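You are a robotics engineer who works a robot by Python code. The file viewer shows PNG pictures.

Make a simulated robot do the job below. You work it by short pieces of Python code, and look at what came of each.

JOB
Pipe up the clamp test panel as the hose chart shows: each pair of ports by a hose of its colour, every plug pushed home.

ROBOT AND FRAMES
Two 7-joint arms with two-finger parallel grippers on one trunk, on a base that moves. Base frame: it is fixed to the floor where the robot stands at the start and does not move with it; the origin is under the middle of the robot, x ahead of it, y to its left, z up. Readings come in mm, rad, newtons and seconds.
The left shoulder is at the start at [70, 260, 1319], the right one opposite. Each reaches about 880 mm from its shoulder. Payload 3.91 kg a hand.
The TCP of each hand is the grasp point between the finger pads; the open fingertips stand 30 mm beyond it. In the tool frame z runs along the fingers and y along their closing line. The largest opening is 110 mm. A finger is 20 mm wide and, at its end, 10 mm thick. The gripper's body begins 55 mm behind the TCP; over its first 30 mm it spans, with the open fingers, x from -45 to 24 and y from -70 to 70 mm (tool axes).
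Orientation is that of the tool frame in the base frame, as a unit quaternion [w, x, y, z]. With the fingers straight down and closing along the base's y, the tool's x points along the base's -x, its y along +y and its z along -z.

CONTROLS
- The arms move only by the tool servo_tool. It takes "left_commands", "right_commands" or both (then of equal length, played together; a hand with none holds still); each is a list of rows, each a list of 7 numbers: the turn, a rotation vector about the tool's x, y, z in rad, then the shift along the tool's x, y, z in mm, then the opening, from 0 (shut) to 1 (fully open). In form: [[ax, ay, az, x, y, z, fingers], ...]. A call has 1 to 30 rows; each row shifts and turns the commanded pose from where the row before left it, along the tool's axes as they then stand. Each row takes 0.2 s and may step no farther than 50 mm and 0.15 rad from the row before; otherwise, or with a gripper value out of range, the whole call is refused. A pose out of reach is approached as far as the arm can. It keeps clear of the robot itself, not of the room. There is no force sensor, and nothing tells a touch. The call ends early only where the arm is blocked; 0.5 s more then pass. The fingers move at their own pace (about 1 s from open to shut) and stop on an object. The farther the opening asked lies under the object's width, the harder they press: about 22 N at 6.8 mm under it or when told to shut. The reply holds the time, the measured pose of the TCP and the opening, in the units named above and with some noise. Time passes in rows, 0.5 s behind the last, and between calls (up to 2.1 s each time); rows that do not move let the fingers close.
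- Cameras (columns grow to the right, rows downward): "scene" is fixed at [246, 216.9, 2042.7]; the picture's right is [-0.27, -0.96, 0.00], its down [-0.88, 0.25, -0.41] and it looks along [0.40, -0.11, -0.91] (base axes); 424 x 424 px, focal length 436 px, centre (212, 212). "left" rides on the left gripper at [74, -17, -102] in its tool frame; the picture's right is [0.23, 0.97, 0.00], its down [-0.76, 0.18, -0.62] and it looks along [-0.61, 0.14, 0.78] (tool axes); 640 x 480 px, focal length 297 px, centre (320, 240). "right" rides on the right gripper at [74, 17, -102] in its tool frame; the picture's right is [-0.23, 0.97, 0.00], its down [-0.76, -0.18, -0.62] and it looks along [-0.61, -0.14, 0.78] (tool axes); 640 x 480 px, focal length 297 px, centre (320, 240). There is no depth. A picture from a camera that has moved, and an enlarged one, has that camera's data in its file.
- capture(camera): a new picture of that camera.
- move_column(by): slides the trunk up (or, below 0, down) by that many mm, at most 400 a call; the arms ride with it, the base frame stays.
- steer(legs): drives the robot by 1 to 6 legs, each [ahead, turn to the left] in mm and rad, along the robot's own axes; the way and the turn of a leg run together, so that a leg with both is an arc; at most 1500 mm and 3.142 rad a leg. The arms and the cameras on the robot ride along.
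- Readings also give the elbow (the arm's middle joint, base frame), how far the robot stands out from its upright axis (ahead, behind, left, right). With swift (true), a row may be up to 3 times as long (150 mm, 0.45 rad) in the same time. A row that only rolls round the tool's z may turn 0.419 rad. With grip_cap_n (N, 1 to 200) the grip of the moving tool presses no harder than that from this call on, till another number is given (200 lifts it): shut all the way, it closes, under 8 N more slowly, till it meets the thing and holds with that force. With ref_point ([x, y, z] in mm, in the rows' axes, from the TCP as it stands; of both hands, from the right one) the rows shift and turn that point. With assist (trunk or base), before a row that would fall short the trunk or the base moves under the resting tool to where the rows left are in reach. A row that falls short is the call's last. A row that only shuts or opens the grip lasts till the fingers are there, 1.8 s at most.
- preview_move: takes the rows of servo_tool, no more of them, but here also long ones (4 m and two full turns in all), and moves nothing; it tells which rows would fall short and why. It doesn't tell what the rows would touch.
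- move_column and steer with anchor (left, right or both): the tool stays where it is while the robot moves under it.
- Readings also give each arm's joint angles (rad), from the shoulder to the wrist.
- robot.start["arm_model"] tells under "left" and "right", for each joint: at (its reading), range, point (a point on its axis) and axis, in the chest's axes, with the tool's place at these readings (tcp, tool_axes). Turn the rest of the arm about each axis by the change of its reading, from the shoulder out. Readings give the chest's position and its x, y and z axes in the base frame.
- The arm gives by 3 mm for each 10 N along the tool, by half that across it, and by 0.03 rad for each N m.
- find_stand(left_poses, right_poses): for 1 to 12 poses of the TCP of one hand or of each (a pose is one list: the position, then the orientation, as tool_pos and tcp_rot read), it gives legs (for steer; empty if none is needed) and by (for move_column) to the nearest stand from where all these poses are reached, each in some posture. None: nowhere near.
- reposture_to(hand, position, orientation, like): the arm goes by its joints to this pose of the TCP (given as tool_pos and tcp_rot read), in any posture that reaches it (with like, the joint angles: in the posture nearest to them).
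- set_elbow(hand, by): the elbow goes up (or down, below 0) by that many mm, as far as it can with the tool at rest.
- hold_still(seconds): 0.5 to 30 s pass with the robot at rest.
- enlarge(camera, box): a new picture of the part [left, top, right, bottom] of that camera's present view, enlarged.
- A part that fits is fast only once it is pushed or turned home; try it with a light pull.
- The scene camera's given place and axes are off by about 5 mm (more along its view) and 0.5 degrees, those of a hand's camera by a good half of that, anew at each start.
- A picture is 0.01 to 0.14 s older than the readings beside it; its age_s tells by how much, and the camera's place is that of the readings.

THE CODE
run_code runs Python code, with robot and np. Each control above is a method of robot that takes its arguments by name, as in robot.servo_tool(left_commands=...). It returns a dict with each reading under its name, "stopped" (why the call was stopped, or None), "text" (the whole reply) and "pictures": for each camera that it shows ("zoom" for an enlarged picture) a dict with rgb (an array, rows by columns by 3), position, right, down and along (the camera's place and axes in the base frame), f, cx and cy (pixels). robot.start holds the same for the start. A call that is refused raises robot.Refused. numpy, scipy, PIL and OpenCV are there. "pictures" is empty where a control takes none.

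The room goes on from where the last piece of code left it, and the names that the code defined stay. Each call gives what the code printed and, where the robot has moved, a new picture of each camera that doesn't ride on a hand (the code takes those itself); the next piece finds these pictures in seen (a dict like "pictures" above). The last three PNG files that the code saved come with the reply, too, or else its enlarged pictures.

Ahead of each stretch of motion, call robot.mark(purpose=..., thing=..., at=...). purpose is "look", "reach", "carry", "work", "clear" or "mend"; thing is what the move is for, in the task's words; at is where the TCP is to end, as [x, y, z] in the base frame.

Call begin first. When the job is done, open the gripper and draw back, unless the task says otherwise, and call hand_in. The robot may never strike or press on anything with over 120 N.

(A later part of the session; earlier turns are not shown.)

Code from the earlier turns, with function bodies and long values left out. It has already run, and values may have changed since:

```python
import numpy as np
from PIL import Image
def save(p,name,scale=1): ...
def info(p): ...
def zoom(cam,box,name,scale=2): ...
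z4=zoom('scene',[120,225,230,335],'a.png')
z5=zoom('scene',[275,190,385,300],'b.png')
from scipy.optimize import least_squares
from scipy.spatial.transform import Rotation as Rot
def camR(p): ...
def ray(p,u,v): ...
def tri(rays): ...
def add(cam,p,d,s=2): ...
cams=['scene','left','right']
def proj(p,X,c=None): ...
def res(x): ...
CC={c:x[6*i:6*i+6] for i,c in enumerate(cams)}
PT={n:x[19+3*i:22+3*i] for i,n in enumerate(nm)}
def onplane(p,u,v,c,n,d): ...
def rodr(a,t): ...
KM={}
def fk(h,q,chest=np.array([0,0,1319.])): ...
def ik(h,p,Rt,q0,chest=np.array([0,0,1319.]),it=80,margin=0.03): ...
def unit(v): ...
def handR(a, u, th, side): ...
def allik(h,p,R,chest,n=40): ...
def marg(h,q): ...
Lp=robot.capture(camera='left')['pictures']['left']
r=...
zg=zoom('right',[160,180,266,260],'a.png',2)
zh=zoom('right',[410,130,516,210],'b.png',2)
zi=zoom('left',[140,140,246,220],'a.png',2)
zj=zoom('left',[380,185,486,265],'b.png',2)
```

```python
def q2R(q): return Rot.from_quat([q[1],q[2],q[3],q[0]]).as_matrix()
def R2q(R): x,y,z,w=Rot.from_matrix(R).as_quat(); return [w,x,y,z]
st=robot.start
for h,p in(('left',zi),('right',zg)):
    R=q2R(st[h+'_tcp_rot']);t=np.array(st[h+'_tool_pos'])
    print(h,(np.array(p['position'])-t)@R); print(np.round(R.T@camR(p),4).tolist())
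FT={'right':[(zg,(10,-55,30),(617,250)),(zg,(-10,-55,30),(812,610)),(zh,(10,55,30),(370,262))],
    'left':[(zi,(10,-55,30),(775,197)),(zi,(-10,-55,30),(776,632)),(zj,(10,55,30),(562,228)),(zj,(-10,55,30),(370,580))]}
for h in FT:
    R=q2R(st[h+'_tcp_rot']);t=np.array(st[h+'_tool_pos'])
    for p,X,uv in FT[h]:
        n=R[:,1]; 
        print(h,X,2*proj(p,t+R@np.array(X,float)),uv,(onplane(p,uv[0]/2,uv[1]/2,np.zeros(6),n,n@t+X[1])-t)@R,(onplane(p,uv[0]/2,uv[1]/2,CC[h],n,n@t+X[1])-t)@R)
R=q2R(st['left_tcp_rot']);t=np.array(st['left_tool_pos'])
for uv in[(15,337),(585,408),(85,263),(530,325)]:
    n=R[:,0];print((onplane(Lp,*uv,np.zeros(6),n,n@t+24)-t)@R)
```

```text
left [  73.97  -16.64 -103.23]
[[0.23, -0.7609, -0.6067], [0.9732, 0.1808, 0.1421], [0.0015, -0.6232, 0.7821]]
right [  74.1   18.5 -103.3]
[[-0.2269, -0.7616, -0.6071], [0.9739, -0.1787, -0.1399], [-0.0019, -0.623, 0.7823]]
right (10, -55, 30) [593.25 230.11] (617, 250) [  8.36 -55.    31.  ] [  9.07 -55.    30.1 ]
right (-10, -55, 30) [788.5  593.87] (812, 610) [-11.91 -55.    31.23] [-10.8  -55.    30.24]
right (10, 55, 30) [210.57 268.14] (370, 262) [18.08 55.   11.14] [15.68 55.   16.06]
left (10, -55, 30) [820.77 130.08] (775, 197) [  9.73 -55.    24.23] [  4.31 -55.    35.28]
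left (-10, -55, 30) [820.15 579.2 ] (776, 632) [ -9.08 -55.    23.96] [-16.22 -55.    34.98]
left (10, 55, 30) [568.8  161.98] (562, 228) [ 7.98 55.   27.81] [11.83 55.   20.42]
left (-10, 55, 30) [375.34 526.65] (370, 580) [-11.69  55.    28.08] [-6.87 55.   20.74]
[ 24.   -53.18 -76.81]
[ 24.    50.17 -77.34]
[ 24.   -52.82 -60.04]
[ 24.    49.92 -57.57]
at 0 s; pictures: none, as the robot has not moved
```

```python
TH=np.radians(30)
PORT={k:PT[k].copy() for k in PT if k[0] not in 'LR'}
PORT.update({'C1+':np.array([677.8,146,1118.]),'C2+':np.array([674.1,38.5,1118.]),'C1-':np.array([677.8,146,1216.5]),'C2-':np.array([674.1,38.5,1216.5]),'C3-':np.array([670.5,-69,1216.5]),'C4-':np.array([666.9,-176,1216.5])})
NRM=unit([1,-0.0335,0])
def udir(roll): r=np.radians(roll); return np.array([0,np.sin(r),np.cos(r)])   # + roll = hand to the left
def bestq(h,p,R,ch,q0):
    m=KM[h]
    def f(q):
        x,Rq,P,A=fk(h,q,ch); mid=m['rng'].mean(1);hw=(m['rng'][:,1]-m['rng'][:,0])/2
        mg=hw-np.abs(q-mid)
        return np.r_[(x-p)/2,Rot.from_matrix(Rq@R.T).as_rotvec()*150,np.exp(-mg/0.2)]
    s=least_squares(f,q0,max_nfev=40); x,Rq,P,A=fk(h,s.x,ch)
    return s.x,np.linalg.norm(x-p),marg(h,s.x),P
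cases=[('left',[624,180,863],[0,1,0],[-.15,0,1],'L6'),('left',[610,249,863],[0,1,0],[0,0,1],'L5'),('left',[472,184,863],[0,1,0],[0,0,1],'L0'),
('right',[609,-312,863],[0,-1,0],[0,0,1],'R6'),('right',[586,-242,863],[0,-1,0],[0,0,1],'R5'),('right',[456,-307,863],[0,-1,0],[0,0,1],'R0')]
for h,k,ro in [('right','4B',-75),('right','4A',-75),('left','C2+',40),('left','C2-',40),('left','3B',80),('right','C4-',-60),('right','C4+',-85),('right','C1+',0),('right','C1-',-20),('left','1B',90),('right','C3+',0),('right','C3-',-10),('right','P',-90),('left','AIR',0)]:
    cases.append((h,PORT[k]-16*NRM,NRM,udir(ro),k))
for cz in(1319,1380,1425):
    print('trunk',cz)
    for h,g,a,u,n_ in cases:
        R=handR(a,u,TH,1);p=np.array(g)-25*R[:,2]
        q0=np.array([0.7,0.2,-0.8,1.3,0,-1.5,2.0]) if n_[0] in 'LR' or abs(u[1])>0.8 else np.array([0.8,0.1,-0.6,1.5,0,-1.5,0.8])
        q,e,mg,P=bestq(h,p,R,np.array([0,0,cz]),q0); print('  ',h,n_,q,round(e,1),round(mg,2),P[3].round())
```

```text
trunk 1319
   left L6 [ 0.74  0.03 -0.81  1.09  0.08 -1.83  2.12] 0.0 0.17 [ 341.  250. 1054.]
   left L5 [ 0.7   0.11 -0.65  1.13  0.01 -1.91  1.98] 0.0 0.1 [ 333.  284. 1047.]
   left L0 [ 0.46  0.14 -0.79  1.64  0.   -2.21  2.2 ] 0.5 -0.2 [256. 293. 990.]
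   right R6 [ 0.67  0.21 -0.58  1.19  0.01 -1.88  1.89] 0.0 0.12 [ 321. -322. 1041.]
   right R5 [ 0.65  0.13 -0.66  1.25  0.01 -1.97  2.01] 0.1 0.04 [ 317. -291. 1033.]
   right R0 [ 0.32  0.36 -0.59  1.82  0.   -2.15  2.02] 0.3 -0.14 [ 208. -376.  985.]
   right 4B [ 0.64  0.47 -0.81  1.4  -0.47  0.08  2.13] 0.0 0.87 [ 293. -412. 1052.]
   right 4A [ 0.65  0.48 -0.72  1.51 -0.57 -0.01  2.19] 0.0 0.81 [ 297. -418. 1059.]
   left C2+ [ 0.78 -0.32 -0.14  1.63  1.15 -1.91 -0.56] 0.0 0.08 [ 343.  137. 1086.]
   left C2- [ 0.92 -0.34 -0.07  1.69  0.73 -2.03 -0.14] 0.1 -0.02 [ 372.  132. 1128.]
   left 3B [ 0.71  0.35 -0.96  1.27 -0.35  0.19  2.16] 0.0 0.75 [ 321.  366. 1055.]
   right C4- [ 1.15  0.78 -0.73  1.76 -1.03 -0.05  2.67] 0.0 0.33 [ 338. -512. 1224.]
   right C4+ [ 0.62  0.64 -0.4   1.62 -0.76  0.18  2.37] 0.0 0.63 [ 273. -476. 1082.]
   right C1+ [ 1.34 -0.49 -0.54  0.61 -1.17 -1.48  1.89] 0.1 -0.08 [ 394.  -69. 1269.]
   right C1- [ 1.8  -0.23 -1.41  0.94 -1.3  -0.27  2.83] 0.0 0.17 [ 421. -144. 1406.]
   left 1B [ 0.63  0.45 -0.75  1.16 -0.48  0.51  2.12] 0.0 0.85 [ 293.  407. 1049.]
   right C3+ [ 0.84 -0.11 -0.48  1.65  0.09 -1.99  0.44] 0.1 0.02 [ 368. -203. 1091.]
   right C3- [ 0.98 -0.22 -0.26  1.67  0.09 -2.12  0.37] 0.2 -0.11 [ 392. -169. 1139.]
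   right P [ 0.54  0.49 -0.61  1.33 -0.51  0.38  2.14] 0.0 0.86 [ 266. -423. 1038.]
   left AIR [ 1.2  -0.74 -0.71  0.24 -0.06 -1.15  1.  ] 18.6 -0.34 [ 325.  -11. 1246.]
trunk 1380
   left L6 [ 0.74 -0.01 -0.8   0.87 -0.11 -1.64  2.32] 0.0 0.37 [ 340.  235. 1115.]
   left L5 [ 0.74  0.07 -0.58  0.86 -0.52 -1.7   2.46] 0.0 0.31 [ 344.  270. 1117.]
   left L0 [ 0.43  0.14 -0.82  1.48  0.   -2.03  2.25] 0.1 -0.03 [ 246.  290. 1045.]
   right R6 [ 0.71  0.17 -0.5   0.91 -0.6  -1.68  2.45] 0.0 0.33 [ 335. -310. 1113.]
   right R5 [ 0.63  0.1  -0.69  1.06 -0.03 -1.79  2.08] 0.0 0.22 [ 313. -279. 1089.]
   right R0 [ 0.29  0.35 -0.64  1.66  0.   -1.98  2.08] 0.0 0.03 [ 198. -373. 1041.]
   right 4B [ 0.49  0.21 -0.27  1.12 -0.87  0.02  1.63] 0.0 0.6 [ 270. -329. 1065.]
   right 4A [ 0.63  0.47 -0.83  1.37 -0.44  0.11  2.11] 0.0 0.87 [ 293. -410. 1112.]
   left C2+ [ 0.73 -0.41 -0.    1.54  1.3  -1.78 -0.89] 0.1 -0.01 [ 324.  109. 1142.]
   left C2- [ 0.83 -0.31 -0.14  1.67  0.99 -1.96 -0.38] 0.0 0.05 [ 354.  139. 1159.]
   left 3B [ 0.72  0.3  -1.1   1.06 -0.22  0.35  2.15] 0.0 0.7 [ 323.  346. 1111.]
   right C4- [ 1.01  0.78 -0.74  1.75 -0.92 -0.07  2.55] 0.0 0.45 [ 322. -513. 1250.]
   right C4+ [ 0.57  0.63 -0.49  1.51 -0.66  0.27  2.26] 0.0 0.74 [ 262. -473. 1131.]
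   right C1+ [ 1.08 -0.44 -0.62  0.86 -0.67 -1.56  1.44] 0.1 -0.04 [ 377.  -83. 1245.]
   right C1- [ 1.5  -0.25 -1.01  0.93 -1.39 -0.74  2.6 ] 0.2 0.08 [ 430. -142. 1371.]
   left 1B [ 0.66  0.39 -0.92  0.91 -0.36  0.71  2.11] 0.0 0.79 [ 305.  382. 1109.]
   right C3+ [ 0.75 -0.07 -0.56  1.62  0.18 -1.86  0.41] 0.0 0.14 [ 347. -218. 1124.]
   right C3- [ 0.86 -0.18 -0.33  1.7   0.16 -2.02  0.34] 0.1 -0.01 [ 369. -183. 1160.]
   right P [ 0.56  0.46 -0.75  1.12 -0.42  0.54  2.09] 0.0 0.86 [ 274. -408. 1096.]
   left AIR [ 1.1  -0.73 -0.8   0.22 -0.03 -1.05  1.02] 29.0 -0.32 [ 319.   -8. 1278.]
trunk 1425
   left L6 [ 0.77 -0.07 -0.85  0.61 -0.12 -1.45  2.37] 0.0 0.33 [ 346.  211. 1170.]
   left L5 [ 0.75  0.04 -0.69  0.67 -0.27 -1.53  2.31] 0.0 0.44 [ 346.  254. 1165.]
   left L0 [ 0.42  0.12 -0.86  1.34  0.02 -1.9   2.27] 0.0 0.11 [ 243.  284. 1088.]
   right R6 [ 0.72  0.15 -0.64  0.75 -0.36 -1.51  2.31] 0.0 0.49 [ 337. -298. 1158.]
   right R5 [ 0.67  0.07 -0.67  0.84 -0.33 -1.62  2.37] 0.0 0.38 [ 324. -267. 1143.]
   right R0 [ 0.29  0.34 -0.68  1.53  0.01 -1.85  2.12] 0.0 0.16 [ 196. -367. 1083.]
   right 4B [ 0.66  0.39 -1.05  1.04 -0.24  0.36  2.07] 0.0 0.79 [ 301. -380. 1149.]
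   right 4A [ 0.64  0.44 -0.93  1.23 -0.35  0.23  2.08] 0.0 0.84 [ 295. -399. 1153.]
   left C2+ [ 0.73 -0.54  0.27  1.48  1.28 -1.61 -1.13] 0.4 -0.14 [ 311.   71. 1201.]
   left C2- [ 0.77 -0.33 -0.14  1.62  1.17 -1.9  -0.6 ] 0.0 0.08 [ 341.  135. 1191.]
   left 3B [ 0.66  0.18 -0.88  0.8  -0.44  0.46  1.86] 0.0 0.58 [ 318.  303. 1141.]
   right C4- [ 0.93  0.78 -0.76  1.72 -0.84 -0.07  2.46] 0.0 0.54 [ 311. -511. 1272.]
   right C4+ [ 0.55  0.62 -0.57  1.41 -0.6   0.35  2.19] 0.0 0.81 [ 259. -467. 1169.]
   right C1+ [ 1.04 -0.41 -0.73  0.82 -0.59 -1.46  1.43] 0.1 -0.01 [ 374.  -89. 1275.]
   right C1- [ 1.41 -0.23 -1.05  0.96 -1.31 -0.78  2.55] 0.1 0.16 [ 430. -148. 1381.]
   left 1B [ 0.71  0.3  -1.12  0.63 -0.14  0.9   2.22] 0.0 0.6 [ 320.  347. 1153.]
   right C3+ [ 0.7  -0.04 -0.63  1.58  0.31 -1.76  0.35] 0.0 0.24 [ 332. -227. 1153.]
   right C3- [ 0.78 -0.14 -0.39  1.69  0.25 -1.93  0.3 ] 0.0 0.08 [ 352. -195. 1180.]
   right P [ 0.6   0.41 -0.88  0.92 -0.32  0.7   2.09] 0.0 0.81 [ 286. -389. 1141.]
   left AIR [ 1.03 -0.71 -0.86  0.2  -0.02 -0.97  1.04] 39.7 -0.31 [ 314.   -3. 1302.]
at 0 s; pictures: none, as the robot has not moved
```

```python
import os,pickle
from scipy.interpolate import CubicSpline,PchipInterpolator
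from scipy.spatial.transform import RotationSpline,Slerp
HANDS=('left','right')
ZT=856.5   # table top
def grasp_pose(tip,a,zt,th=TH,psi=0.,clear=1.2,back=34.8):
    """tip: pin tip, a: pin direction; the low fingertip corner sits 'back' behind the tip, 'clear' above the table"""
    a=unit([a[0],a[1],0]); w=unit(np.cross(a,[0,0,1])); 
    if w[0]>0: w=-w
    u=np.cos(psi)*np.array([0,0,1.])+np.sin(psi)*w
    R=handR(a,u,th,1); ax=np.array(tip,float)-back*a
    d=(ax[2]-zt-clear-abs(np.sin(psi))*17)/np.cos(psi)
    corner=ax-d*u
    return corner-R@np.array([10,0,30.]),R
aH5=unit(PT['L5']-PT['R5'])
G={'left':grasp_pose(PT['L5'],aH5,ZT),'right':grasp_pose(PT['R5'],-aH5,ZT)}
PRE={h:(G[h][0]+np.array([-45,0,100.]),G[h][1]) for h in HANDS}
ch=np.array([0,0,1419.])
QPRE={}
for h in HANDS:
    q,e,mg,P=bestq(h,*PRE[h],ch,np.array([0.7,0.2,-0.8,1.0,0,-1.5,2.2])); QPRE[h]=q; print(h,PRE[h][0],q,e,mg)
    q0=np.array(st[h+'_joint angles'])
    for s in np.linspace(0,1,9):
        x,R,P,A=fk(h,q0+(q-q0)*s,ch); print('   ',x.round(),'wrist',P[5].round(),'elbow',P[3].round(),R[:,2])
```

```text
left [563.87 232.98 988.68] [ 0.59  0.17 -0.67  1.39  0.   -2.02  1.99] 0.07725520985701786 -0.011674330601397997
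    [ 300.  101. 1443.] wrist [ 300.  101. 1633.] elbow [ 319.  356. 1689.] [ 0. -0. -1.]
    [ 343.   -1. 1442.] wrist [ 340.   79. 1614.] elbow [ 372.  349. 1630.] [ 0.01 -0.42 -0.91]
    [ 396.  -82. 1470.] wrist [ 383.   63. 1591.] elbow [ 412.  343. 1561.] [ 0.07 -0.77 -0.64]
    [ 479. -119. 1503.] wrist [ 430.   55. 1560.] elbow [ 436.  336. 1484.] [ 0.26 -0.92 -0.3 ]
    [ 588.  -99. 1500.] wrist [ 479.   56. 1515.] elbow [ 443.  330. 1403.] [ 0.57 -0.82 -0.08]
    [ 688.  -29. 1431.] wrist [ 524.   65. 1453.] elbow [ 432.  324. 1323.] [ 0.86 -0.49 -0.12]
    [ 733.   69. 1295.] wrist [ 559.   83. 1370.] elbow [ 403.  318. 1246.] [ 0.92 -0.07 -0.39]
    [ 691.  165. 1130.] wrist [ 574.  108. 1268.] elbow [ 358.  312. 1178.] [ 0.62  0.31 -0.73]
    [564. 233. 989.] wrist [ 559.  138. 1153.] elbow [ 299.  306. 1120.] [ 0.02  0.5  -0.87]
right [ 541.86 -225.83  988.68] [ 0.56  0.16 -0.66  1.44  0.   -2.09  2.08] 0.15516983517027935 -0.08304411876891704
    [ 425. -169. 1458.] wrist [ 425. -169. 1648.] elbow [ 298. -385. 1695.] [ 0.  0. -1.]
    [ 496.  -84. 1418.] wrist [ 460. -130. 1599.] elbow [ 358. -373. 1639.] [ 0.19  0.24 -0.95]
    [ 552.    0. 1400.] wrist [ 487.  -97. 1550.] elbow [ 403. -362. 1570.] [ 0.34  0.51 -0.79]
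    [ 606.   54. 1400.] wrist [ 509.  -74. 1502.] elbow [ 431. -351. 1492.] [ 0.51  0.67 -0.54]
    [ 666.   55. 1390.] wrist [ 529.  -61. 1453.] elbow [ 441. -340. 1409.] [ 0.72  0.61 -0.33]
    [ 718.    4. 1341.] wrist [ 548.  -61. 1397.] elbow [ 431. -330. 1325.] [ 0.89  0.34 -0.29]
    [ 729.  -80. 1240.] wrist [ 562.  -73. 1330.] elbow [ 401. -321. 1244.] [ 0.88 -0.04 -0.47]
    [ 671. -167. 1107.] wrist [ 565.  -97. 1248.] elbow [ 354. -312. 1172.] [ 0.56 -0.37 -0.74]
    [ 542. -226.  989.] wrist [ 546. -131. 1153.] elbow [ 290. -303. 1113.] [-0.02 -0.5  -0.87]
at 0 s; pictures: none, as the robot has not moved
```

```python
def leanR(R,psi): return Rot.from_rotvec([0,-psi,0]).as_matrix()@R   # fingers swing toward +x
for pos,psi,yaw in [((410,260,1040),35,0),((410,260,1040),45,20),((420,270,1000),35,15),((400,280,1060),50,25)]:
  for h,sg in(('left',1),('right',-1)):
    R=Rot.from_rotvec([0,0,-sg*np.radians(yaw)]).as_matrix()@leanR(G[h][1],np.radians(psi)); p=np.array(pos)*[1,sg,1]
    q,e,mg,P=bestq(h,p,R,ch,np.array([0.3,0.2,-0.8,1.6,0,-1.5,2.2]))
    q0=np.array(st[h+'_joint angles']); xs=np.array([fk(h,q0+(q-q0)*s,ch)[0] for s in np.linspace(0,1,21)])
    x0=xs[0]; d=unit(p-x0); dev=np.linalg.norm(np.cross(xs-x0,d),axis=1).max()
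    print(pos,psi,yaw,h,q,round(mg,2),'elbow',P[3].round(),'wrist',P[5].round(),'maxx',xs[:,0].max().round(),'dev',dev.round(),'y',xs[:,1].min().round(),xs[:,1].max().round())
```

```text
(410, 260, 1040) 35 0 left [ 0.79  0.68 -1.65  2.25  0.23 -2.1   2.88] -0.09 elbow [ 291.  473. 1196.] wrist [ 312.  165. 1172.] maxx 541.0 dev 244.0 y -45.0 260.0
(410, 260, 1040) 35 0 right [ 0.7   0.67 -1.51  2.24  0.22 -2.11  2.89] -0.1 elbow [ 274. -472. 1179.] wrist [ 319. -165. 1177.] maxx 576.0 dev 236.0 y -260.0 -28.0
(410, 260, 1040) 45 20 left [ 0.08  0.43 -0.41  2.36 -1.43 -1.81  3.3 ] -0.3 elbow [ 126.  406. 1073.] wrist [ 267.  211. 1159.] maxx 500.0 dev 203.0 y -8.0 259.0
(410, 260, 1040) 45 20 right [ 0.04  0.37 -0.32  2.35 -1.4  -1.8   3.26] -0.25 elbow [ 114. -388. 1064.] wrist [ 272. -209. 1164.] maxx 506.0 dev 213.0 y -260.0 -21.0
(420, 270, 1000) 35 15 left [ 1.12  0.66 -2.27  2.2   0.53 -1.78  2.88] 0.12 elbow [ 344.  473. 1265.] wrist [ 301.  204. 1132.] maxx 523.0 dev 231.0 y -31.0 270.0
(420, 270, 1000) 35 15 right [ 1.07  0.68 -2.19  2.19  0.62 -1.8   2.81] 0.19 elbow [ 333. -478. 1253.] wrist [ 308. -202. 1137.] maxx 570.0 dev 218.0 y -270.0 -56.0
(400, 280, 1060) 50 25 left [ 0.02  0.45 -0.24  2.49 -1.6  -1.67  3.35] -0.35 elbow [ 108.  418. 1076.] wrist [ 246.  244. 1177.] maxx 481.0 dev 188.0 y 7.0 277.0
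(400, 280, 1060) 50 25 right [-0.01  0.38 -0.14  2.49 -1.57 -1.64  3.3 ] -0.3 elbow [  96. -398. 1066.] wrist [ 251. -244. 1179.] maxx 486.0 dev 206.0 y -279.0 -32.0
at 0 s; pictures: none, as the robot has not moved
```

```python
for pos,psi,yaw in [((480,250,950),25,0),((470,250,960),35,0),((460,250,950),40,10),((480,250,970),40,10),((450,260,930),30,0),((450,260,960),50,0)]:
  for h,sg in(('left',1),('right',-1)):
    R=Rot.from_rotvec([0,0,-sg*np.radians(yaw)]).as_matrix()@leanR(G[h][1],np.radians(psi)); p=np.array(pos)*[1,sg,1]
    q,e,mg,P=bestq(h,p,R,ch,np.array([0.3,0.2,-0.8,1.6,0,-1.5,2.2]))
    q0=np.array(st[h+'_joint angles']); F=[fk(h,q0+(q-q0)*s,ch) for s in np.linspace(0,1,21)]; xs=np.array([f[0] for f in F]); tips=np.array([f[0]+30*f[1][:,2] for f in F])
    x0=xs[0]; d=unit(p-x0); dev=np.linalg.norm(np.cross(xs-x0,d),axis=1).max()
    print(pos,psi,yaw,h,q,round(mg,2),'elbow',P[3].round(),'maxx',tips[tips[:,0].argmax()].round(),'dev',dev.round(),'y',xs[:,1].min().round(),xs[:,1].max().round())
```

```text
(480, 250, 950) 25 0 left [ 0.53  0.52 -1.23  1.81  0.19 -1.83  2.52] 0.17 elbow [ 252.  422. 1128.] maxx [ 657.   54. 1177.] dev 299.0 y -80.0 250.0
(480, 250, 950) 25 0 right [ 0.49  0.49 -1.15  1.79  0.19 -1.86  2.55] 0.15 elbow [ 245. -414. 1120.] maxx [ 676.  -51. 1163.] dev 274.0 y -250.0 13.0
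(470, 250, 960) 35 0 left [ 0.83  0.56 -1.82  1.87  0.59 -1.85  2.67] 0.16 elbow [ 313.  435. 1186.] maxx [ 635.   48. 1162.] dev 287.0 y -76.0 250.0
(470, 250, 960) 35 0 right [ 0.77  0.56 -1.71  1.87  0.59 -1.86  2.68] 0.15 elbow [ 302. -436. 1175.] maxx [ 664.  -65. 1152.] dev 261.0 y -250.0 -10.0
(460, 250, 950) 40 10 left [ 1.05  0.5  -2.31  1.91  0.81 -1.74  2.78] 0.23 elbow [ 357.  421. 1230.] maxx [ 598.   34. 1121.] dev 269.0 y -70.0 250.0
(460, 250, 950) 40 10 right [ 1.    0.52 -2.22  1.9   0.88 -1.74  2.72] 0.27 elbow [ 346. -427. 1219.] maxx [ 640.  -40. 1146.] dev 247.0 y -250.0 -23.0
(480, 250, 970) 40 10 left [ 1.04  0.54 -2.19  1.92  0.79 -1.73  2.68] 0.28 elbow [ 351.  434. 1233.] maxx [ 613.   36. 1153.] dev 268.0 y -71.0 250.0
(480, 250, 970) 40 10 right [ 0.98  0.56 -2.09  1.92  0.83 -1.74  2.64] 0.27 elbow [ 339. -439. 1220.] maxx [ 649.  -62. 1148.] dev 245.0 y -250.0 -20.0
(450, 260, 930) 30 0 left [ 0.7   0.58 -1.69  1.84  0.55 -1.8   2.6 ] 0.2 elbow [ 282.  442. 1162.] maxx [ 635.   56. 1140.] dev 295.0 y -75.0 260.0
(450, 260, 930) 30 0 right [ 0.64  0.57 -1.58  1.83  0.54 -1.82  2.61] 0.19 elbow [ 270. -440. 1151.] maxx [ 662.  -39. 1161.] dev 270.0 y -260.0 -7.0
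(450, 260, 960) 50 0 left [ 1.17  0.33 -2.61  1.89  0.96 -1.94  3.1 ] -0.1 elbow [ 394.  366. 1252.] maxx [ 590.   38. 1099.] dev 280.0 y -79.0 260.0
(450, 260, 960) 50 0 right [ 1.16  0.34 -2.58  1.89  1.04 -1.93  3.08] -0.08 elbow [ 391. -371. 1249.] maxx [ 640.  -47. 1130.] dev 256.0 y -260.0 -28.0
at 0 s; pictures: none, as the robot has not moved
```

```python
for pos,zd,xd in [((420,260,1000),(0.7,0,-0.7),(0,-1,0)),((420,260,1000),(0.6,-0.2,-0.75),(-0.3,-1,0)),((420,260,980),(0.5,0,-0.85),(0,-1,0)),((420,230,1000),(0.6,-0.3,-0.7),(0,-1,0)),((400,230,950),(0.6,-0.1,-0.8),(0,-1,0))]:
  for h,sg in(('left',1),('right',-1)):
    z=unit(np.array(zd)*[1,sg,1]); x=np.array(xd,float)*[1,sg,1]; x=unit(x-(x@z)*z); R=np.array([x,np.cross(z,x),z]).T; p=np.array(pos)*[1,sg,1]
    q,e,mg,P=bestq(h,p,R,ch,np.array([0.3,0.2,-0.8,1.6,0,-1.5,2.2]))
    q0=np.array(st[h+'_joint angles']); F=[fk(h,q0+(q-q0)*s,ch) for s in np.linspace(0,1,21)]; xs=np.array([f[0] for f in F]); tips=np.array([f[0]+30*f[1][:,2] for f in F])
    x0=xs[0]; d=unit(p-x0); dev=np.linalg.norm(np.cross(xs-x0,d),axis=1).max()
    print(pos,zd,h,q,round(mg,2),'elbow',P[3].round(),'maxx',tips[tips[:,0].argmax()].round(),'dev',dev.round(),'y',xs[:,1].min().round(),xs[:,1].max().round())
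```

```text
(420, 260, 1000) (0.7, 0, -0.7) left [-0.04  0.64 -0.82  2.25  0.74 -1.18  1.83] 0.26 elbow [  79.  469. 1102.] maxx [ 564.   93. 1222.] dev 219.0 y -73.0 260.0
(420, 260, 1000) (0.7, 0, -0.7) right [-0.04  0.64 -0.82  2.25  0.75 -1.18  1.83] 0.26 elbow [  79. -469. 1102.] maxx [ 565.  -40. 1209.] dev 260.0 y -260.0 61.0
(420, 260, 1000) (0.6, -0.2, -0.75) left [-0.09  0.5  -0.07  2.22 -1.09 -1.01  2.81] 0.2 elbow [  71.  438. 1084.] maxx [ 514.   85. 1151.] dev 187.0 y -17.0 260.0
(420, 260, 1000) (0.6, -0.2, -0.75) right [-0.09  0.5  -0.07  2.22 -1.09 -1.01  2.81] 0.2 elbow [  71. -438. 1084.] maxx [ 508.  -82. 1107.] dev 204.0 y -260.0 -9.0
(420, 260, 980) (0.5, 0, -0.85) left [-0.11  0.22 -0.38  2.18  0.79 -1.48  1.21] 0.33 elbow [  56.  331. 1046.] maxx [ 621.  132. 1263.] dev 268.0 y -108.0 260.0
(420, 260, 980) (0.5, 0, -0.85) right [-0.11  0.22 -0.38  2.18  0.79 -1.48  1.21] 0.33 elbow [  56. -331. 1046.] maxx [ 627.  -51. 1288.] dev 302.0 y -260.0 127.0
(420, 230, 1000) (0.6, -0.3, -0.7) left [-0.12  0.33  0.06  2.21 -1.15 -0.93  2.88] 0.12 elbow [  57.  385. 1061.] maxx [ 512.   54. 1176.] dev 189.0 y -35.0 230.0
(420, 230, 1000) (0.6, -0.3, -0.7) right [-0.12  0.33  0.06  2.21 -1.15 -0.93  2.88] 0.12 elbow [  57. -385. 1061.] maxx [ 505.  -43. 1134.] dev 217.0 y -230.0 21.0
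(400, 230, 950) (0.6, -0.1, -0.8) left [-0.19  0.49 -0.42  2.16 -0.15 -1.16  2.34] 0.36 elbow [  32.  426. 1080.] maxx [ 542.   52. 1153.] dev 227.0 y -69.0 230.0
(400, 230, 950) (0.6, -0.1, -0.8) right [-0.19  0.49 -0.42  2.16 -0.15 -1.16  2.34] 0.36 elbow [  32. -426. 1079.] maxx [ 534.   -5. 1139.] dev 254.0 y -230.0 55.0
at 0 s; pictures: none, as the robot has not moved
```

```python
LOG=[]
def show(r):
    print('t',r['time'],'stopped',r['stopped'],'chest',r['chest position'])
    for h in HANDS: print(' ',h,r[h+'_tool_pos'],r[h+'_tcp_rot'],'w',r[h+'_gripper_width'],'q',np.array(r[h+'_joint angles']),'mg',round(marg(h,np.array(r[h+'_joint angles'])),2))
READY={}
for h,sg in(('left',1),('right',-1)):
    z=unit(np.array((0.6,-0.15,-0.77))*[1,sg,1]); x=np.array((-0.25,-1,0))*[1,sg,1]; x=unit(x-(x@z)*z); READY[h]=(np.array([420,260.*sg,1000]),np.array([x,np.cross(z,x),z]).T)
robot.mark(purpose='reach',thing='black hose for 4B and C2+',at=READY['left'][0].tolist())
r=robot.move_column(by=100); show(r)
for h in('left','right'):
    q,ok=ik(h,*READY[h],np.array([-0.1,0.55,-0.35,2.2,-0.4,-1.15,2.45]),ch); print(q,ok)
    robot.mark(purpose='reach',thing='black hose for 4B and C2+',at=READY[h][0].tolist())
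    r=robot.reposture_to(hand=h,position=READY[h][0].tolist(),orientation=R2q(READY[h][1]),like=q.tolist()); show(r)
LAST=r
print(r['text'])
FULL={}
def snap():
    for c in cams: FULL[c]=robot.capture(camera=c)['pictures'][c]
snap(); save(FULL['left'],'a.png',2); save(FULL['right'],'b.png',2)
```

```text
t 1.8 stopped None chest [0.8, -0.8, 1416.8]
  left [301.4, 100.4, 1441.2] [-0.001, 0.001, 1.0, 0.001] w 109.9 q [ 2.38  0.34 -1.34  2.26 -1.36  0.89 -2.59] mg 0.11
  right [426.3, -169.3, 1456.5] [-0.001, 0.0, 1.0, 0.001] w 110.1 q [ 2.47  0.41 -1.8   1.9  -1.46  0.83  3.  ] mg -0.0
[ 0.    0.68 -0.35  2.24 -0.9  -1.08  2.96] True
t 8.2 stopped None chest [1.0, 0.9, 1417.9]
  left [419.4, 259.5, 999.5] [0.204, -0.581, 0.743, -0.262] w 109.9 q [ 0.01  0.69 -0.36  2.24 -0.9  -1.08  2.98] mg 0.03
  right [425.1, -167.8, 1457.2] [0.0, 0.0, 1.0, 0.0] w 110.1 q [ 2.47  0.41 -1.8   1.9  -1.46  0.82  3.01] mg -0.01
[ 0.    0.68 -0.35  2.24 -0.9  -1.08  2.96] True
t 15.2 stopped None chest [-0.1, 0.5, 1417.2]
  left [420.1, 259.7, 1000.5] [0.204, -0.581, 0.743, -0.262] w 109.9 q [ 0.02  0.69 -0.35  2.24 -0.92 -1.08  3.  ] mg 0.01
  right [420.1, -259.6, 1000.5] [0.206, 0.582, 0.743, 0.261] w 110.1 q [ 0.01  0.69 -0.35  2.24 -0.91 -1.09  2.98] mg 0.02
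time: 15.2
left_tool_pos: [420.1, 259.7, 1000.5]
left_tcp_rot: [0.204, -0.581, 0.743, -0.262]
left_gripper_width: 109.9
left_joint angles: [0.016, 0.688, -0.354, 2.244, -0.922, -1.084, 2.995]
left_elbow: [102.7, 489.5, 1118.7]
right_tool_pos: [420.1, -259.6, 1000.5]
right_tcp_rot: [0.206, 0.582, 0.743, 0.261]
right_gripper_width: 110.1
right_joint angles: [0.007, 0.686, -0.349, 2.244, -0.908, -1.086, 2.978]
right_elbow: [101.5, -492.9, 1117.9]
trunk travel left (down, up): [-929.0, 11.0]
robot x, y, heading: [-3.9, 4.2, 0.006]
stands out: [490.0, 284.0, 572.0, 571.0]
chest position: [-0.1, 0.5, 1417.2]
chest axes: [[1.0, 0.0, 0.0001], [0.0, 1.0, -0.0001], [-0.0001, 0.0001, 1.0]]
at 15 s; pictures: scene, a.png, b.png
```

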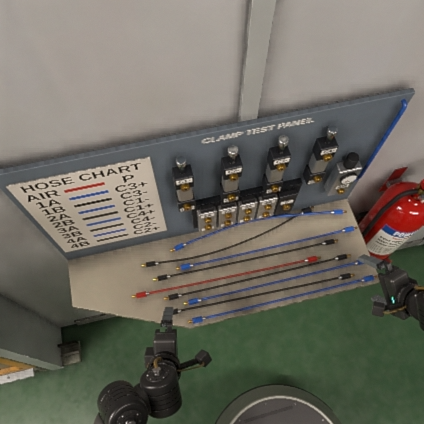

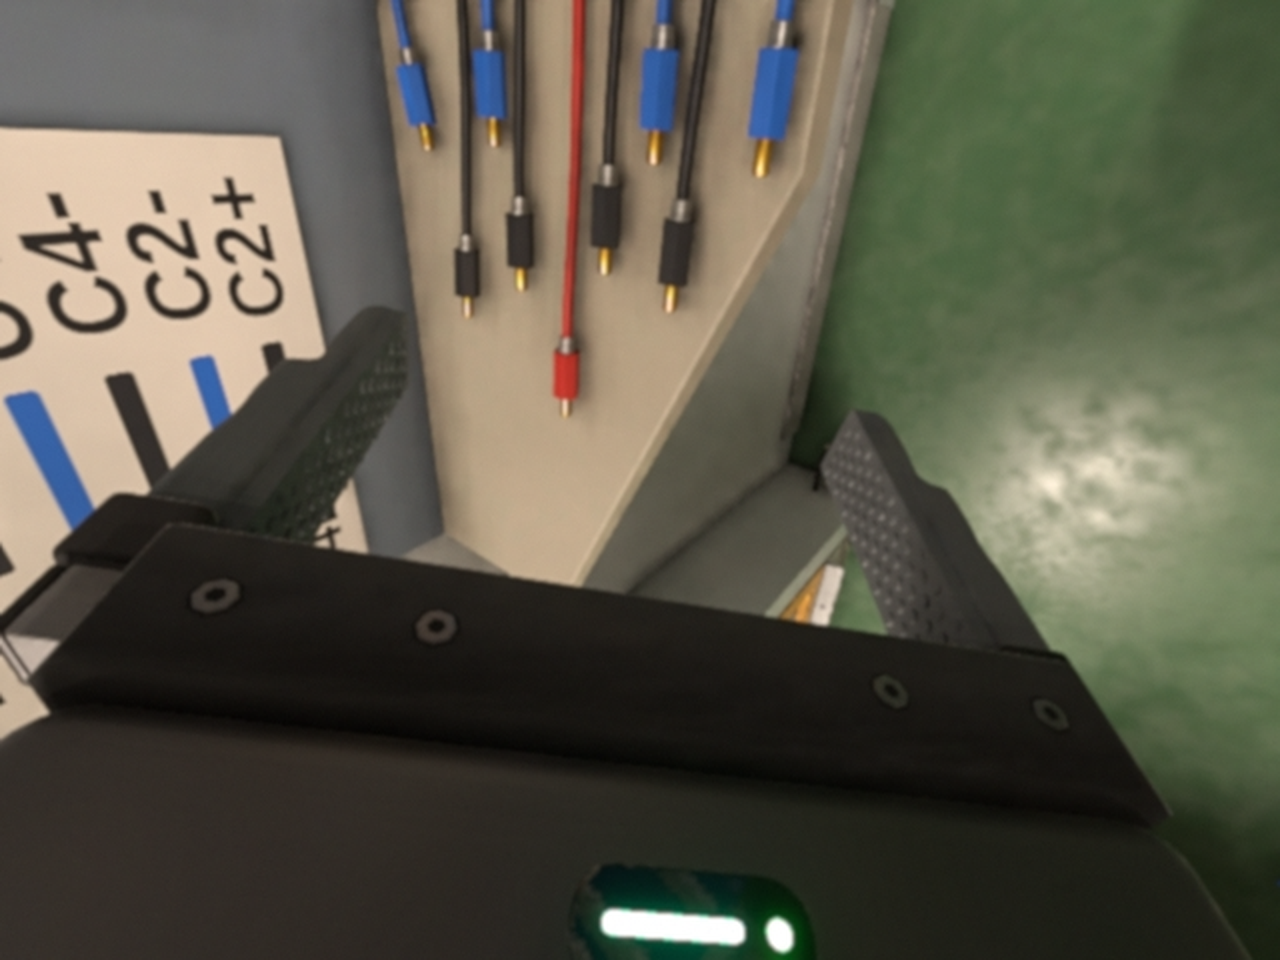

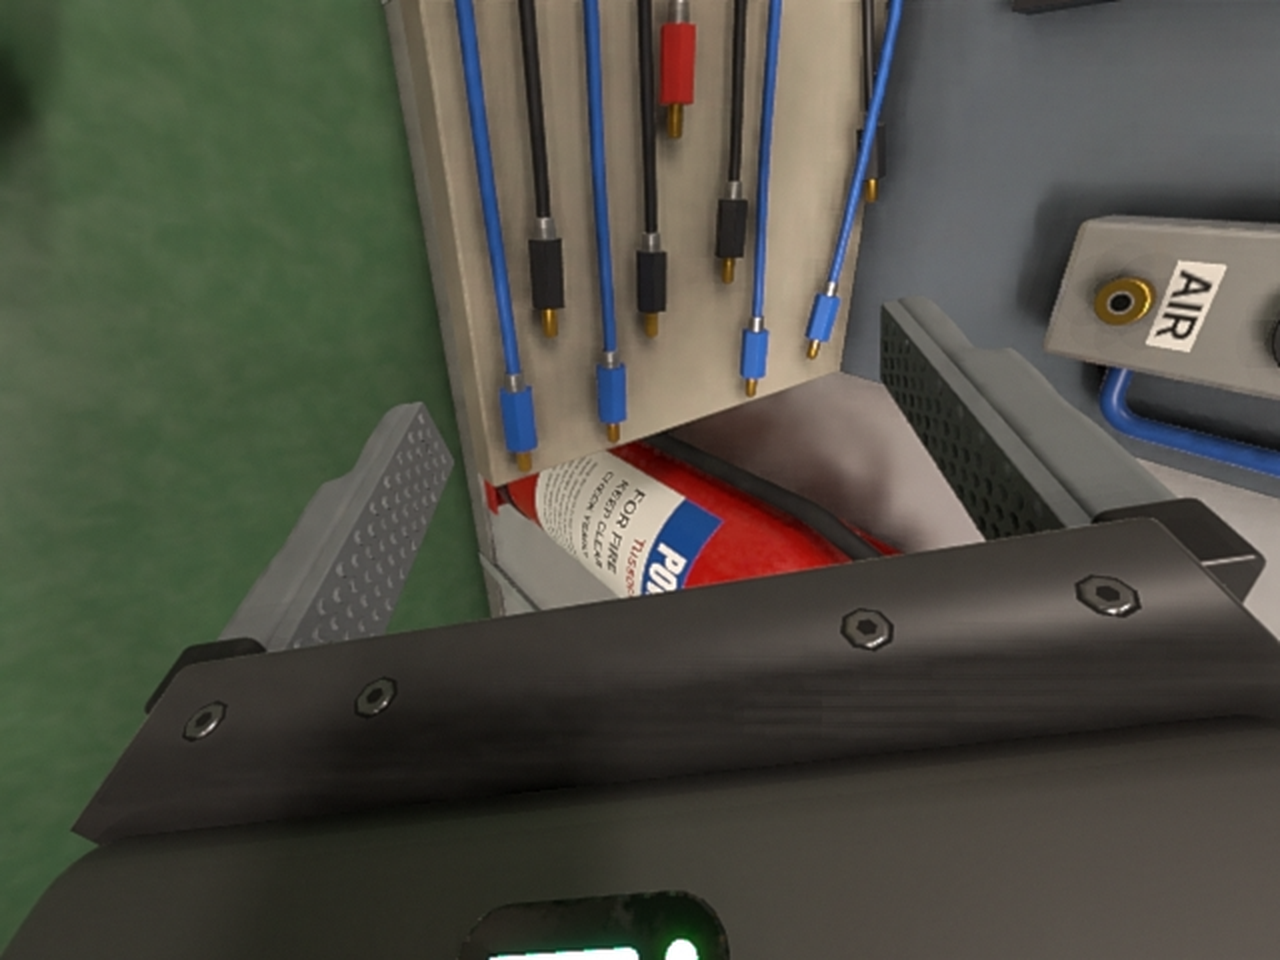

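```python
import cv2
from scipy.spatial import ConvexHull
from scipy.ndimage import map_coordinates,gaussian_filter
DIM=np.array([13.,2.7,26.,7.5,8.,4.1,1.7,2.0])  # pin len, pin r, body len, hex R, ferrule len, ferrule r, tip r, tip len
NC=24
def pverts(D):
    Lp,rp,Lb,Rh,Lf,rf,rt,lt=D
    def ring(n,r,z): t=np.arange(n)*2*np.pi/n; return np.c_[r*np.cos(t),r*np.sin(t),np.full(n,z)]
    return np.vstack([ring(6,Rh,-Lp),ring(6,Rh,-Lp-Lb),ring(NC,rt,0),ring(NC,rp,-lt),ring(NC,rp,-Lp),ring(NC,rf,-Lp-Lb),ring(NC,rf,-Lp-Lb-Lf)])
COMP=[np.arange(12),12+np.arange(3*NC),12+3*NC+np.arange(2*NC)]
def hullplanes(V): return np.unique(np.round(ConvexHull(V).equations,5),axis=0)
def blocked(o,X,pl,shrink=0.15):
    d=X-o; den=d@pl[:,:3].T; num=-(pl[:,:3]@o+pl[:,3]+shrink)[None,:]
    with np.errstate(divide='ignore',invalid='ignore'): t=num/den
    t0=np.where(den<0,t,0).max(1); t1=np.where(den>0,t,1).min(1)
    return (np.maximum(t0,0)<np.minimum(t1,1))
def campose(p,c=None):
    R=camR(p);o=np.array(p['position'],float)
    if c is not None: o=o+R@c[:3]; R=R@Rot.from_rotvec(c[3:6]).as_matrix()
    return o,R
def pj(p,o,R,X):
    q=(X-o)@R; return np.stack([p['cx']+p['f']*q[...,0]/q[...,2],p['cy']+p['f']*q[...,1]/q[...,2]],-1)
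def plug_samples(p,o,R,tip,Rp,D,occl=(),step=5.):
    V=pverts(D); W=V@Rp.T+tip; U=pj(p,o,R,W); ol=(o-tip)@Rp
    E=[]
    for ci,idx in enumerate(COMP):
        hv=idx[ConvexHull(U[idx]).vertices]
        for i,j in zip(hv,np.roll(hv,-1)): E.append((i,j,ci,1))
    have={(min(i,j),max(i,j)) for i,j,_,_ in E}
    for k in range(6):
        for i,j in((k,k+6),(k,(k+1)%6),(6+k,6+(k+1)%6)):
            if (min(i,j),max(i,j)) not in have: E.append((i,j,0,0))
    S=[]
    for i,j,ci,sil in E:
        L=np.linalg.norm(U[i]-U[j])
        if L<1e-6: continue
        n=max(1,int(L/step)); 
        for t in (np.arange(n)+.5)/n: S.append((i,j,t,ci,sil,min(1,L/n/step)))
    S=np.array(S); I=S[:,0].astype(int);J=S[:,1].astype(int);T=S[:,2:3]
    Xl=V[I]*(1-T)+V[J]*T; ok=np.ones(len(S),bool)
    for idx in COMP: ok&=~blocked(ol,Xl,hullplanes(V[idx]))
    t=np.arange(8)*np.pi/4; z0=-D[0]-D[2]-D[4]
    hose=np.vstack([np.c_[3.6*np.cos(t),3.6*np.sin(t),np.full(8,z0-0.3)],np.c_[7*np.cos(t),7*np.sin(t),np.full(8,z0-45)]])
    ok&=~blocked(ol,Xl,hullplanes(hose))
    Xw=Xl@Rp.T+tip
    for pl in occl: ok&=~blocked(o,Xw,pl)
    uv=pj(p,o,R,Xw); tg=U[J]-U[I]; tg/=np.linalg.norm(tg,axis=1)[:,None]; nr=np.c_[tg[:,1],-tg[:,0]]
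    H,Wd=p['rgb'].shape[:2]; ok&=(uv[:,0]>4)&(uv[:,0]<Wd-4)&(uv[:,1]>4)&(uv[:,1]<H-4)
    return S[ok],uv[ok],nr[ok]
def feat(p):
    if '_f' not in p: p['_f']=gaussian_filter(np.sqrt(np.asarray(p['rgb'],float)+4)*16,(1.0,1.0,0))
    return p['_f']
def gradprof(p,uv,nr,rngpx,ds=0.5):
    F=feat(p); s=np.arange(-rngpx-1,rngpx+1.01,ds)
    Q=uv[:,None,:]+s[None,:,None]*nr[:,None,:]-0.5
    I=np.stack([map_coordinates(F[...,k],[Q[...,1],Q[...,0]],order=1,mode='nearest') for k in range(3)],-1)
    g=np.linalg.norm(I[:,4:]-I[:,:-4],axis=-1)/(4*ds); return s[2:-2],g
def edge_search(p,uv,nr,rngpx):
    s,g=gradprof(p,uv,nr,rngpx)
    pk=np.zeros_like(g,bool); pk[:,1:-1]=(g[:,1:-1]>=g[:,:-2])&(g[:,1:-1]>g[:,2:])
    sc=np.where(pk,np.sqrt(g)*np.exp(-0.5*(s/(0.7*rngpx))**2),0); k=sc.argmax(1); a=np.arange(len(k)); k=np.clip(k,1,len(s)-2)
    g0,g1,g2=g[a,k-1],g[a,k],g[a,k+1]; off=0.5*(g0-g2)/np.minimum(g0-2*g1+g2,-1e-9)
    d=s[k]+np.clip(off,-1,1)*0.5; w=np.where(sc.max(1)>0,np.clip((g1-2)/6,0,1),0)
    return d,w
def coarse(p,o,R,tip,Rp,D,rngpx,occl=()):
    S,uv,nr=plug_samples(p,o,R,tip,Rp,D,occl); F=gaussian_filter(feat(p),(1.5,1.5,0)); gy,gx=np.gradient(F,axis=(0,1)); H,W=F.shape[:2]
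    best=(-1,None)
    for dy in np.arange(-rngpx,rngpx+1,2):
        dx=np.arange(-rngpx,rngpx+1,2); x=np.clip((uv[None,:,0]+dx[:,None]).astype(int),0,W-1); y=np.clip((uv[None,:,1]+dy+0*dx[:,None]).astype(int),0,H-1)
        g=np.linalg.norm(gx[y,x]*nr[None,:,0,None]+gy[y,x]*nr[None,:,1,None],axis=-1); sc=(np.sqrt(g)*(S[:,5]*(0.3+0.7*S[:,4]))[None]).sum(1)
        if sc.max()>best[0]: best=(sc.max(),np.array([dx[sc.argmax()],dy]))
    return best[1]
def overlay(p,uvs,scale=2,col=(0,255,0)):
    im=cv2.resize(np.asarray(p['rgb']).astype(np.uint8),None,fx=scale,fy=scale,interpolation=cv2.INTER_CUBIC)
    for u in uvs: cv2.circle(im,(int(round(u[0]*scale-.5)),int(round(u[1]*scale-.5))),1,col,-1)
    return im
def zoom_at(cam,X,k=6):
    p=FULL[cam]; H,W=p['rgb'].shape[:2]; u=proj(p,X,CC[cam]); w,h=W/k,H/k
    q=(np.asarray(X)-np.array(p['position']))@camR(p)
    if q[2]<20 or not(0<u[0]<W and 0<u[1]<H): return None
    l=int(np.clip(round(u[0]-w/2),0,W-np.ceil(w)));t=int(np.clip(round(u[1]-h/2),0,H-np.ceil(h)))
    z=robot.enlarge(camera=cam,box=[l,t,l+int(np.ceil(w)),t+int(np.ceil(h))])['pictures']['zoom']; z['cam']=cam; return z
def flatR(a): a=unit(a); e1=unit(np.cross([0,0,1],a)); return np.array([e1,np.cross(a,e1),a]).T
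AX={}
for i in range(7): AX['L%d'%i]=unit(PT['L%d'%i]-PT['R%d'%i]); AX['R%d'%i]=-AX['L%d'%i]
for k,(p,u,v) in dict(L7=(z4,297,290),L8=(z4,508,147),R8=(z5,433,172),R7=(z5,196,182)).items():
    b=onplane(p,u/2,v/2,CC['scene'],[0,0,1],863); AX[k]=unit((PT[k]-b)*[1,1,0])
ZS={}
for k in AX:
    c='left' if k[0]=='L' else 'right'
    ZS[k]=[z for z in (zoom_at(c,PT[k]-22*AX[k]),zoom_at('scene',PT[k]-22*AX[k])) if z is not None]
zAIR=zoom_at('right',PORT['AIR'])
ims=[]
for k in('L5','R5','L0','R4'):
    p=ZS[k][0];o,R=campose(p,CC[p['cam']]); sh=coarse(p,o,R,PT[k],flatR(AX[k]),DIM,50); S,uv,nr=plug_samples(p,o,R,PT[k],flatR(AX[k]),DIM); print(k,sh)
    ims.append(overlay(p,uv+sh,1))
Image.fromarray(np.vstack([np.hstack(ims[:2]),np.hstack(ims[2:])])).save('a.png'); save(zAIR,'b.png',1)
```

```text
L5 [38 20]
R5 [-18   8]
L0 [44 38]
R4 [-20  14]
at 15 s; pictures: a.png, b.png
```

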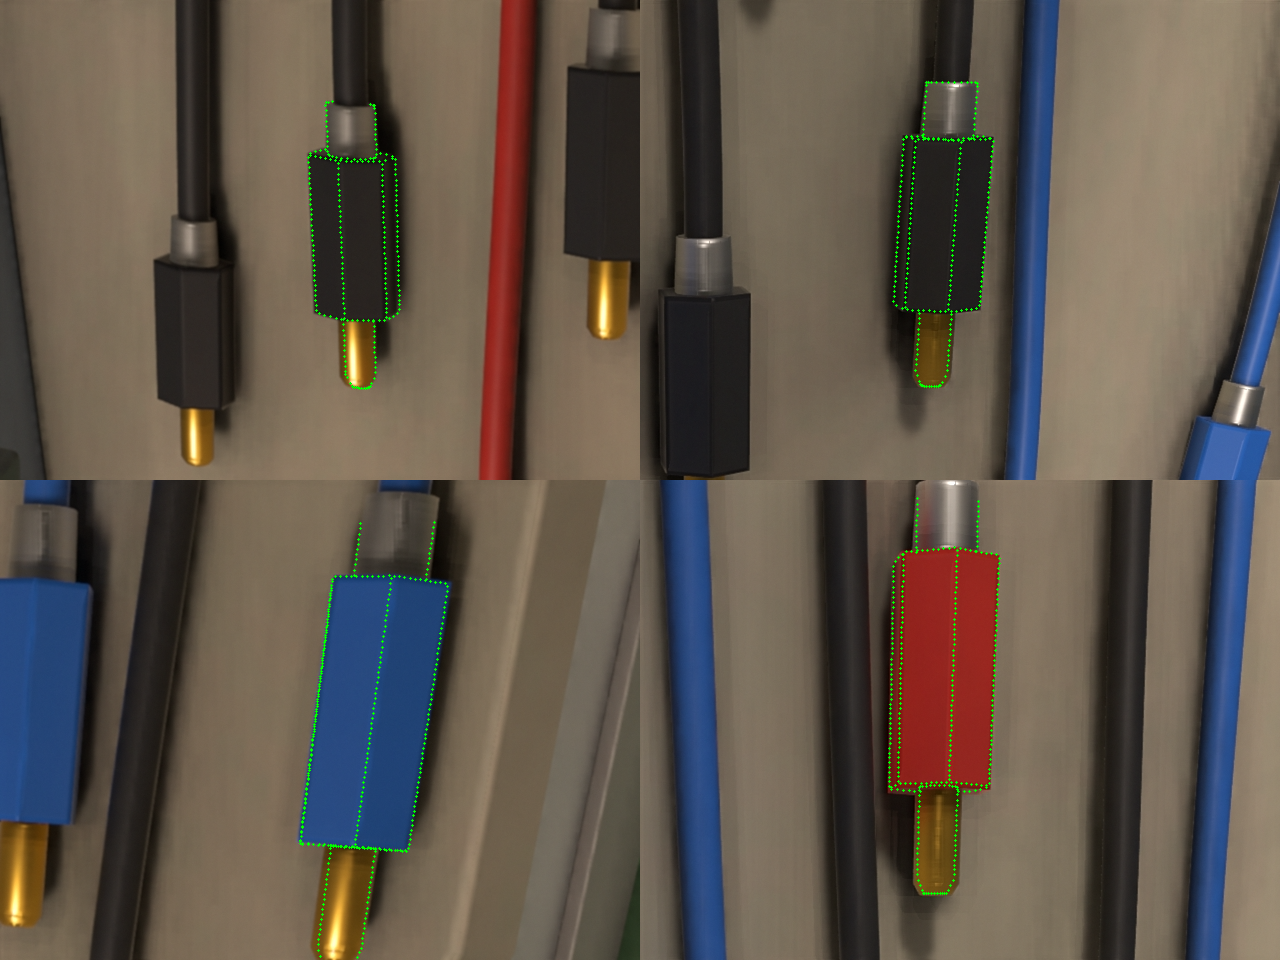

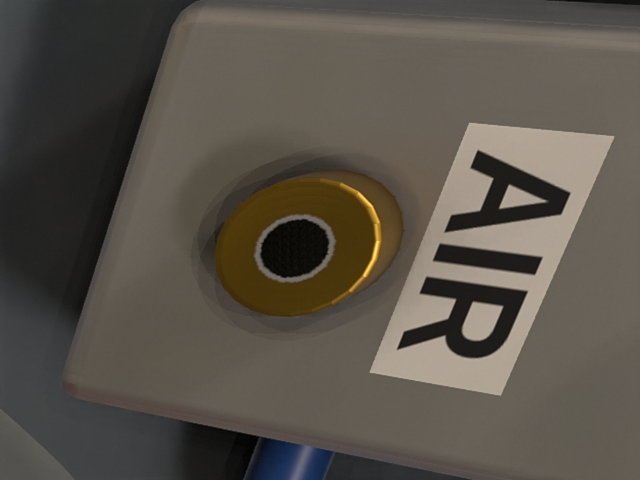

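```python
def fit_plug(views,tip,Rp,D,sig_t=(5,5,5),sig_r=(.05,.05,.1),ranges=(10,6,4,3),fitD=False,do_coarse=0,extra=None,sigpx=1.0):
    """views: list of (pic,o,R,occluders). priors in the plug's initial frame"""
    tip0=np.array(tip,float);R0=Rp.copy();x=np.zeros(6+(8 if fitD else 0));D0=np.array(D,float)
    def un(x): return tip0+R0@x[:3],R0@Rot.from_rotvec(x[3:6]).as_matrix(),(D0+x[6:] if fitD else D0)
    for it,rg in enumerate(ranges):
        t,Rq,Dq=un(x);M=[]
        for p,o,R,oc in views:
            S,uv,nr=plug_samples(p,o,R,t,Rq,Dq,oc)
            if len(S)<8: continue
            if it==0 and do_coarse: uv=uv+coarse(p,o,R,t,Rq,Dq,do_coarse,oc)
            d,w=edge_search(p,uv,nr,rg); w=w*np.sqrt(S[:,5])*(0.5+0.5*S[:,4])
            M.append((p,o,R,S[:,0].astype(int),S[:,1].astype(int),S[:,2:3],uv+d[:,None]*nr,nr,w))
        def f(x):
            t,Rq,Dq=un(x);V=pverts(Dq)@Rq.T+t;r=[]
            for p,o,R,I,J,T,ob,nr,w in M:
                e=((pj(p,o,R,V[I]*(1-T)+V[J]*T)-ob)*nr).sum(1)/sigpx; c=max(1.,rg/4)
                r.append(0.5*w*np.sign(e)*c*np.sqrt(np.log1p((e/c)**2)))
            r.append(x[:3]/sig_t);r.append(x[3:6]/sig_r)
            if fitD: r.append(x[6:]/np.array([1,.5,1,.5,1,.5,.5,1]))
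            if extra: r.append(extra(t,Rq))
            return np.concatenate(r)
        s=least_squares(f,x,x_scale=np.r_[1,1,1,.03,.03,.1,np.ones(len(x)-6)],max_nfev=25);x=s.x
    t,Rq,Dq=un(x);V=pverts(Dq)@Rq.T+t;E=[]
    for p,o,R,I,J,T,ob,nr,w in M: e=((pj(p,o,R,V[I]*(1-T)+V[J]*T)-ob)*nr).sum(1);E+=list(np.abs(e[w>0.3]))
    return t,Rq,Dq,dict(n=len(E),med=np.median(E) if E else 99,inl=np.mean(np.array(E)<1.5) if E else 0,sd=np.sqrt(np.diag(np.linalg.inv(s.jac.T@s.jac))))
Ds=[]
for k in AX:
    if k=='R7':continue
    p=ZS[k][0]
    if p['cam']=='scene':continue
    o,R=campose(p,CC[p['cam']]); t,Rq,Dq,inf=fit_plug([(p,o,R,())],PT[k],flatR(AX[k]),DIM,sig_t=(5,5,5),sig_r=(.02,.05,.03),fitD=True,do_coarse=60)
    print(k,Dq,inf['n'],round(inf['med'],2),round(inf['inl'],2)); Ds.append(Dq)
print(np.median(Ds,0))
for h in HANDS:
    p=FULL[h]; print(h,(np.array(p['position'])-READY[h][0])@READY[h][1],np.round(READY[h][1].T@camR(p),4).tolist())
```

```text
L0 [12.92  3.26 26.32  7.61  7.8   4.24  1.71  1.95] 321 0.22 0.96
R0 [12.86  3.19 26.49  7.57  7.75  4.18  1.67  1.38] 217 0.46 0.89
L1 [12.97  3.22 26.13  7.72  7.77  4.31  1.82  1.56] 231 0.28 0.92
R1 [13.    3.33 26.29  7.62  7.53  4.28  1.88  1.59] 261 0.22 0.92
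L2 [12.55  3.28 26.47  7.66  7.85  4.31  1.93  1.51] 304 0.26 0.86
R2 [13.02  3.13 26.44  7.68  7.8   4.31  1.8   1.59] 196 0.32 0.92
L3 [12.92  3.28 26.3   7.62  7.66  4.37  1.84  1.59] 239 0.26 0.95
R3 [12.99  3.29 26.34  7.65  7.9   4.32  1.85  1.51] 221 0.16 0.95
L4 [13.07  3.25 26.37  7.63  7.67  4.32  1.73  1.69] 180 0.23 0.96
R4 [12.75  3.32 26.5   7.68  8.    4.27  1.93  1.35] 277 0.17 0.96
L5 [12.9   2.39 26.3   8.21  8.05  3.97  1.66  1.77] 197 0.54 0.83
R5 [12.84  3.31 26.5   7.61  7.88  4.27  1.84  1.48] 243 0.38 0.98
L6 [12.64  3.3  26.68  7.77  7.91  4.28  1.91  1.5 ] 264 0.29 0.97
R6 [13.09  3.22 26.51  7.62  7.83  4.25  1.77  1.64] 203 0.26 0.97
L7 [13.36  3.21 26.6   7.47  7.8   4.3   1.79  1.61] 205 0.46 0.88
L8 [12.52  3.28 26.8   7.57  7.87  4.24  1.75  1.26] 222 0.4 0.95
R8 [12.67  3.28 26.7   7.64  7.84  4.37  1.81  1.61] 209 0.36 0.96
[12.92  3.28 26.47  7.63  7.83  4.28  1.81  1.59]
left [  72.95  -17.02 -102.02] [[0.2283, -0.7597, -0.6089], [0.9736, 0.1781, 0.1429], [-0.0002, -0.6255, 0.7803]]
right [  74.82   16.47 -102.72] [[-0.2258, -0.7587, -0.611], [0.9742, -0.1782, -0.1388], [-0.0036, -0.6266, 0.7793]]
at 15 s; pictures: none, as the robot has not moved
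```

```python
DIM=np.array([12.95,3.27,26.45,7.63,7.85,4.28,1.8,1.58])
old={h:FULL[h] for h in HANDS}
r=robot.hold_still(seconds=0.5); show(r); snap()
for h in HANDS:
    print(h,old[h]['position'],FULL[h]['position'],np.round(Rot.from_matrix(camR(old[h]).T@camR(FULL[h])).as_rotvec(),4).tolist())
    p=FULL[h]; print(h,(np.array(p['position'])-READY[h][0])@READY[h][1],(np.array(p['position'])-r[h+'_tool_pos'])@q2R(r[h+'_tcp_rot']))
    a=np.asarray(old[h]['rgb'],np.float32).mean(2);b=np.asarray(p['rgb'],np.float32).mean(2); print(cv2.phaseCorrelate(a[:200,150:450].copy(),b[:200,150:450].copy()))
```

```text
t 15.7 stopped None chest [0.1, 0.4, 1417.2]
  left [420.3, 259.7, 1000.4] [0.205, -0.581, 0.743, -0.261] w 109.9 q [ 0.02  0.69 -0.35  2.24 -0.92 -1.08  3.  ] mg 0.01
  right [419.9, -260.3, 1000.0] [0.206, 0.582, 0.743, 0.261] w 110.1 q [ 0.01  0.68 -0.35  2.24 -0.91 -1.09  2.98] mg 0.02
left [ 353.2  201.5 1090.2] [ 353.3  201.4 1090.1] [-0.0001, -0.0, 0.0003]
left [  73.03  -17.05 -101.87] [  72.59  -16.47 -101.95]
((-0.0050153644767476635, -0.04595370619676942), 0.9721502166748047)
right [ 351.9 -199.9 1090.4] [ 352.3 -200.  1090. ] [0.0007, -0.0006, -0.0004]
right [  74.63   16.5  -102.18] [  74.48   16.58 -102.39]
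((-0.20511025177734155, 0.17351816826044342), 0.890987931060791)
at 16 s; pictures: scene
```

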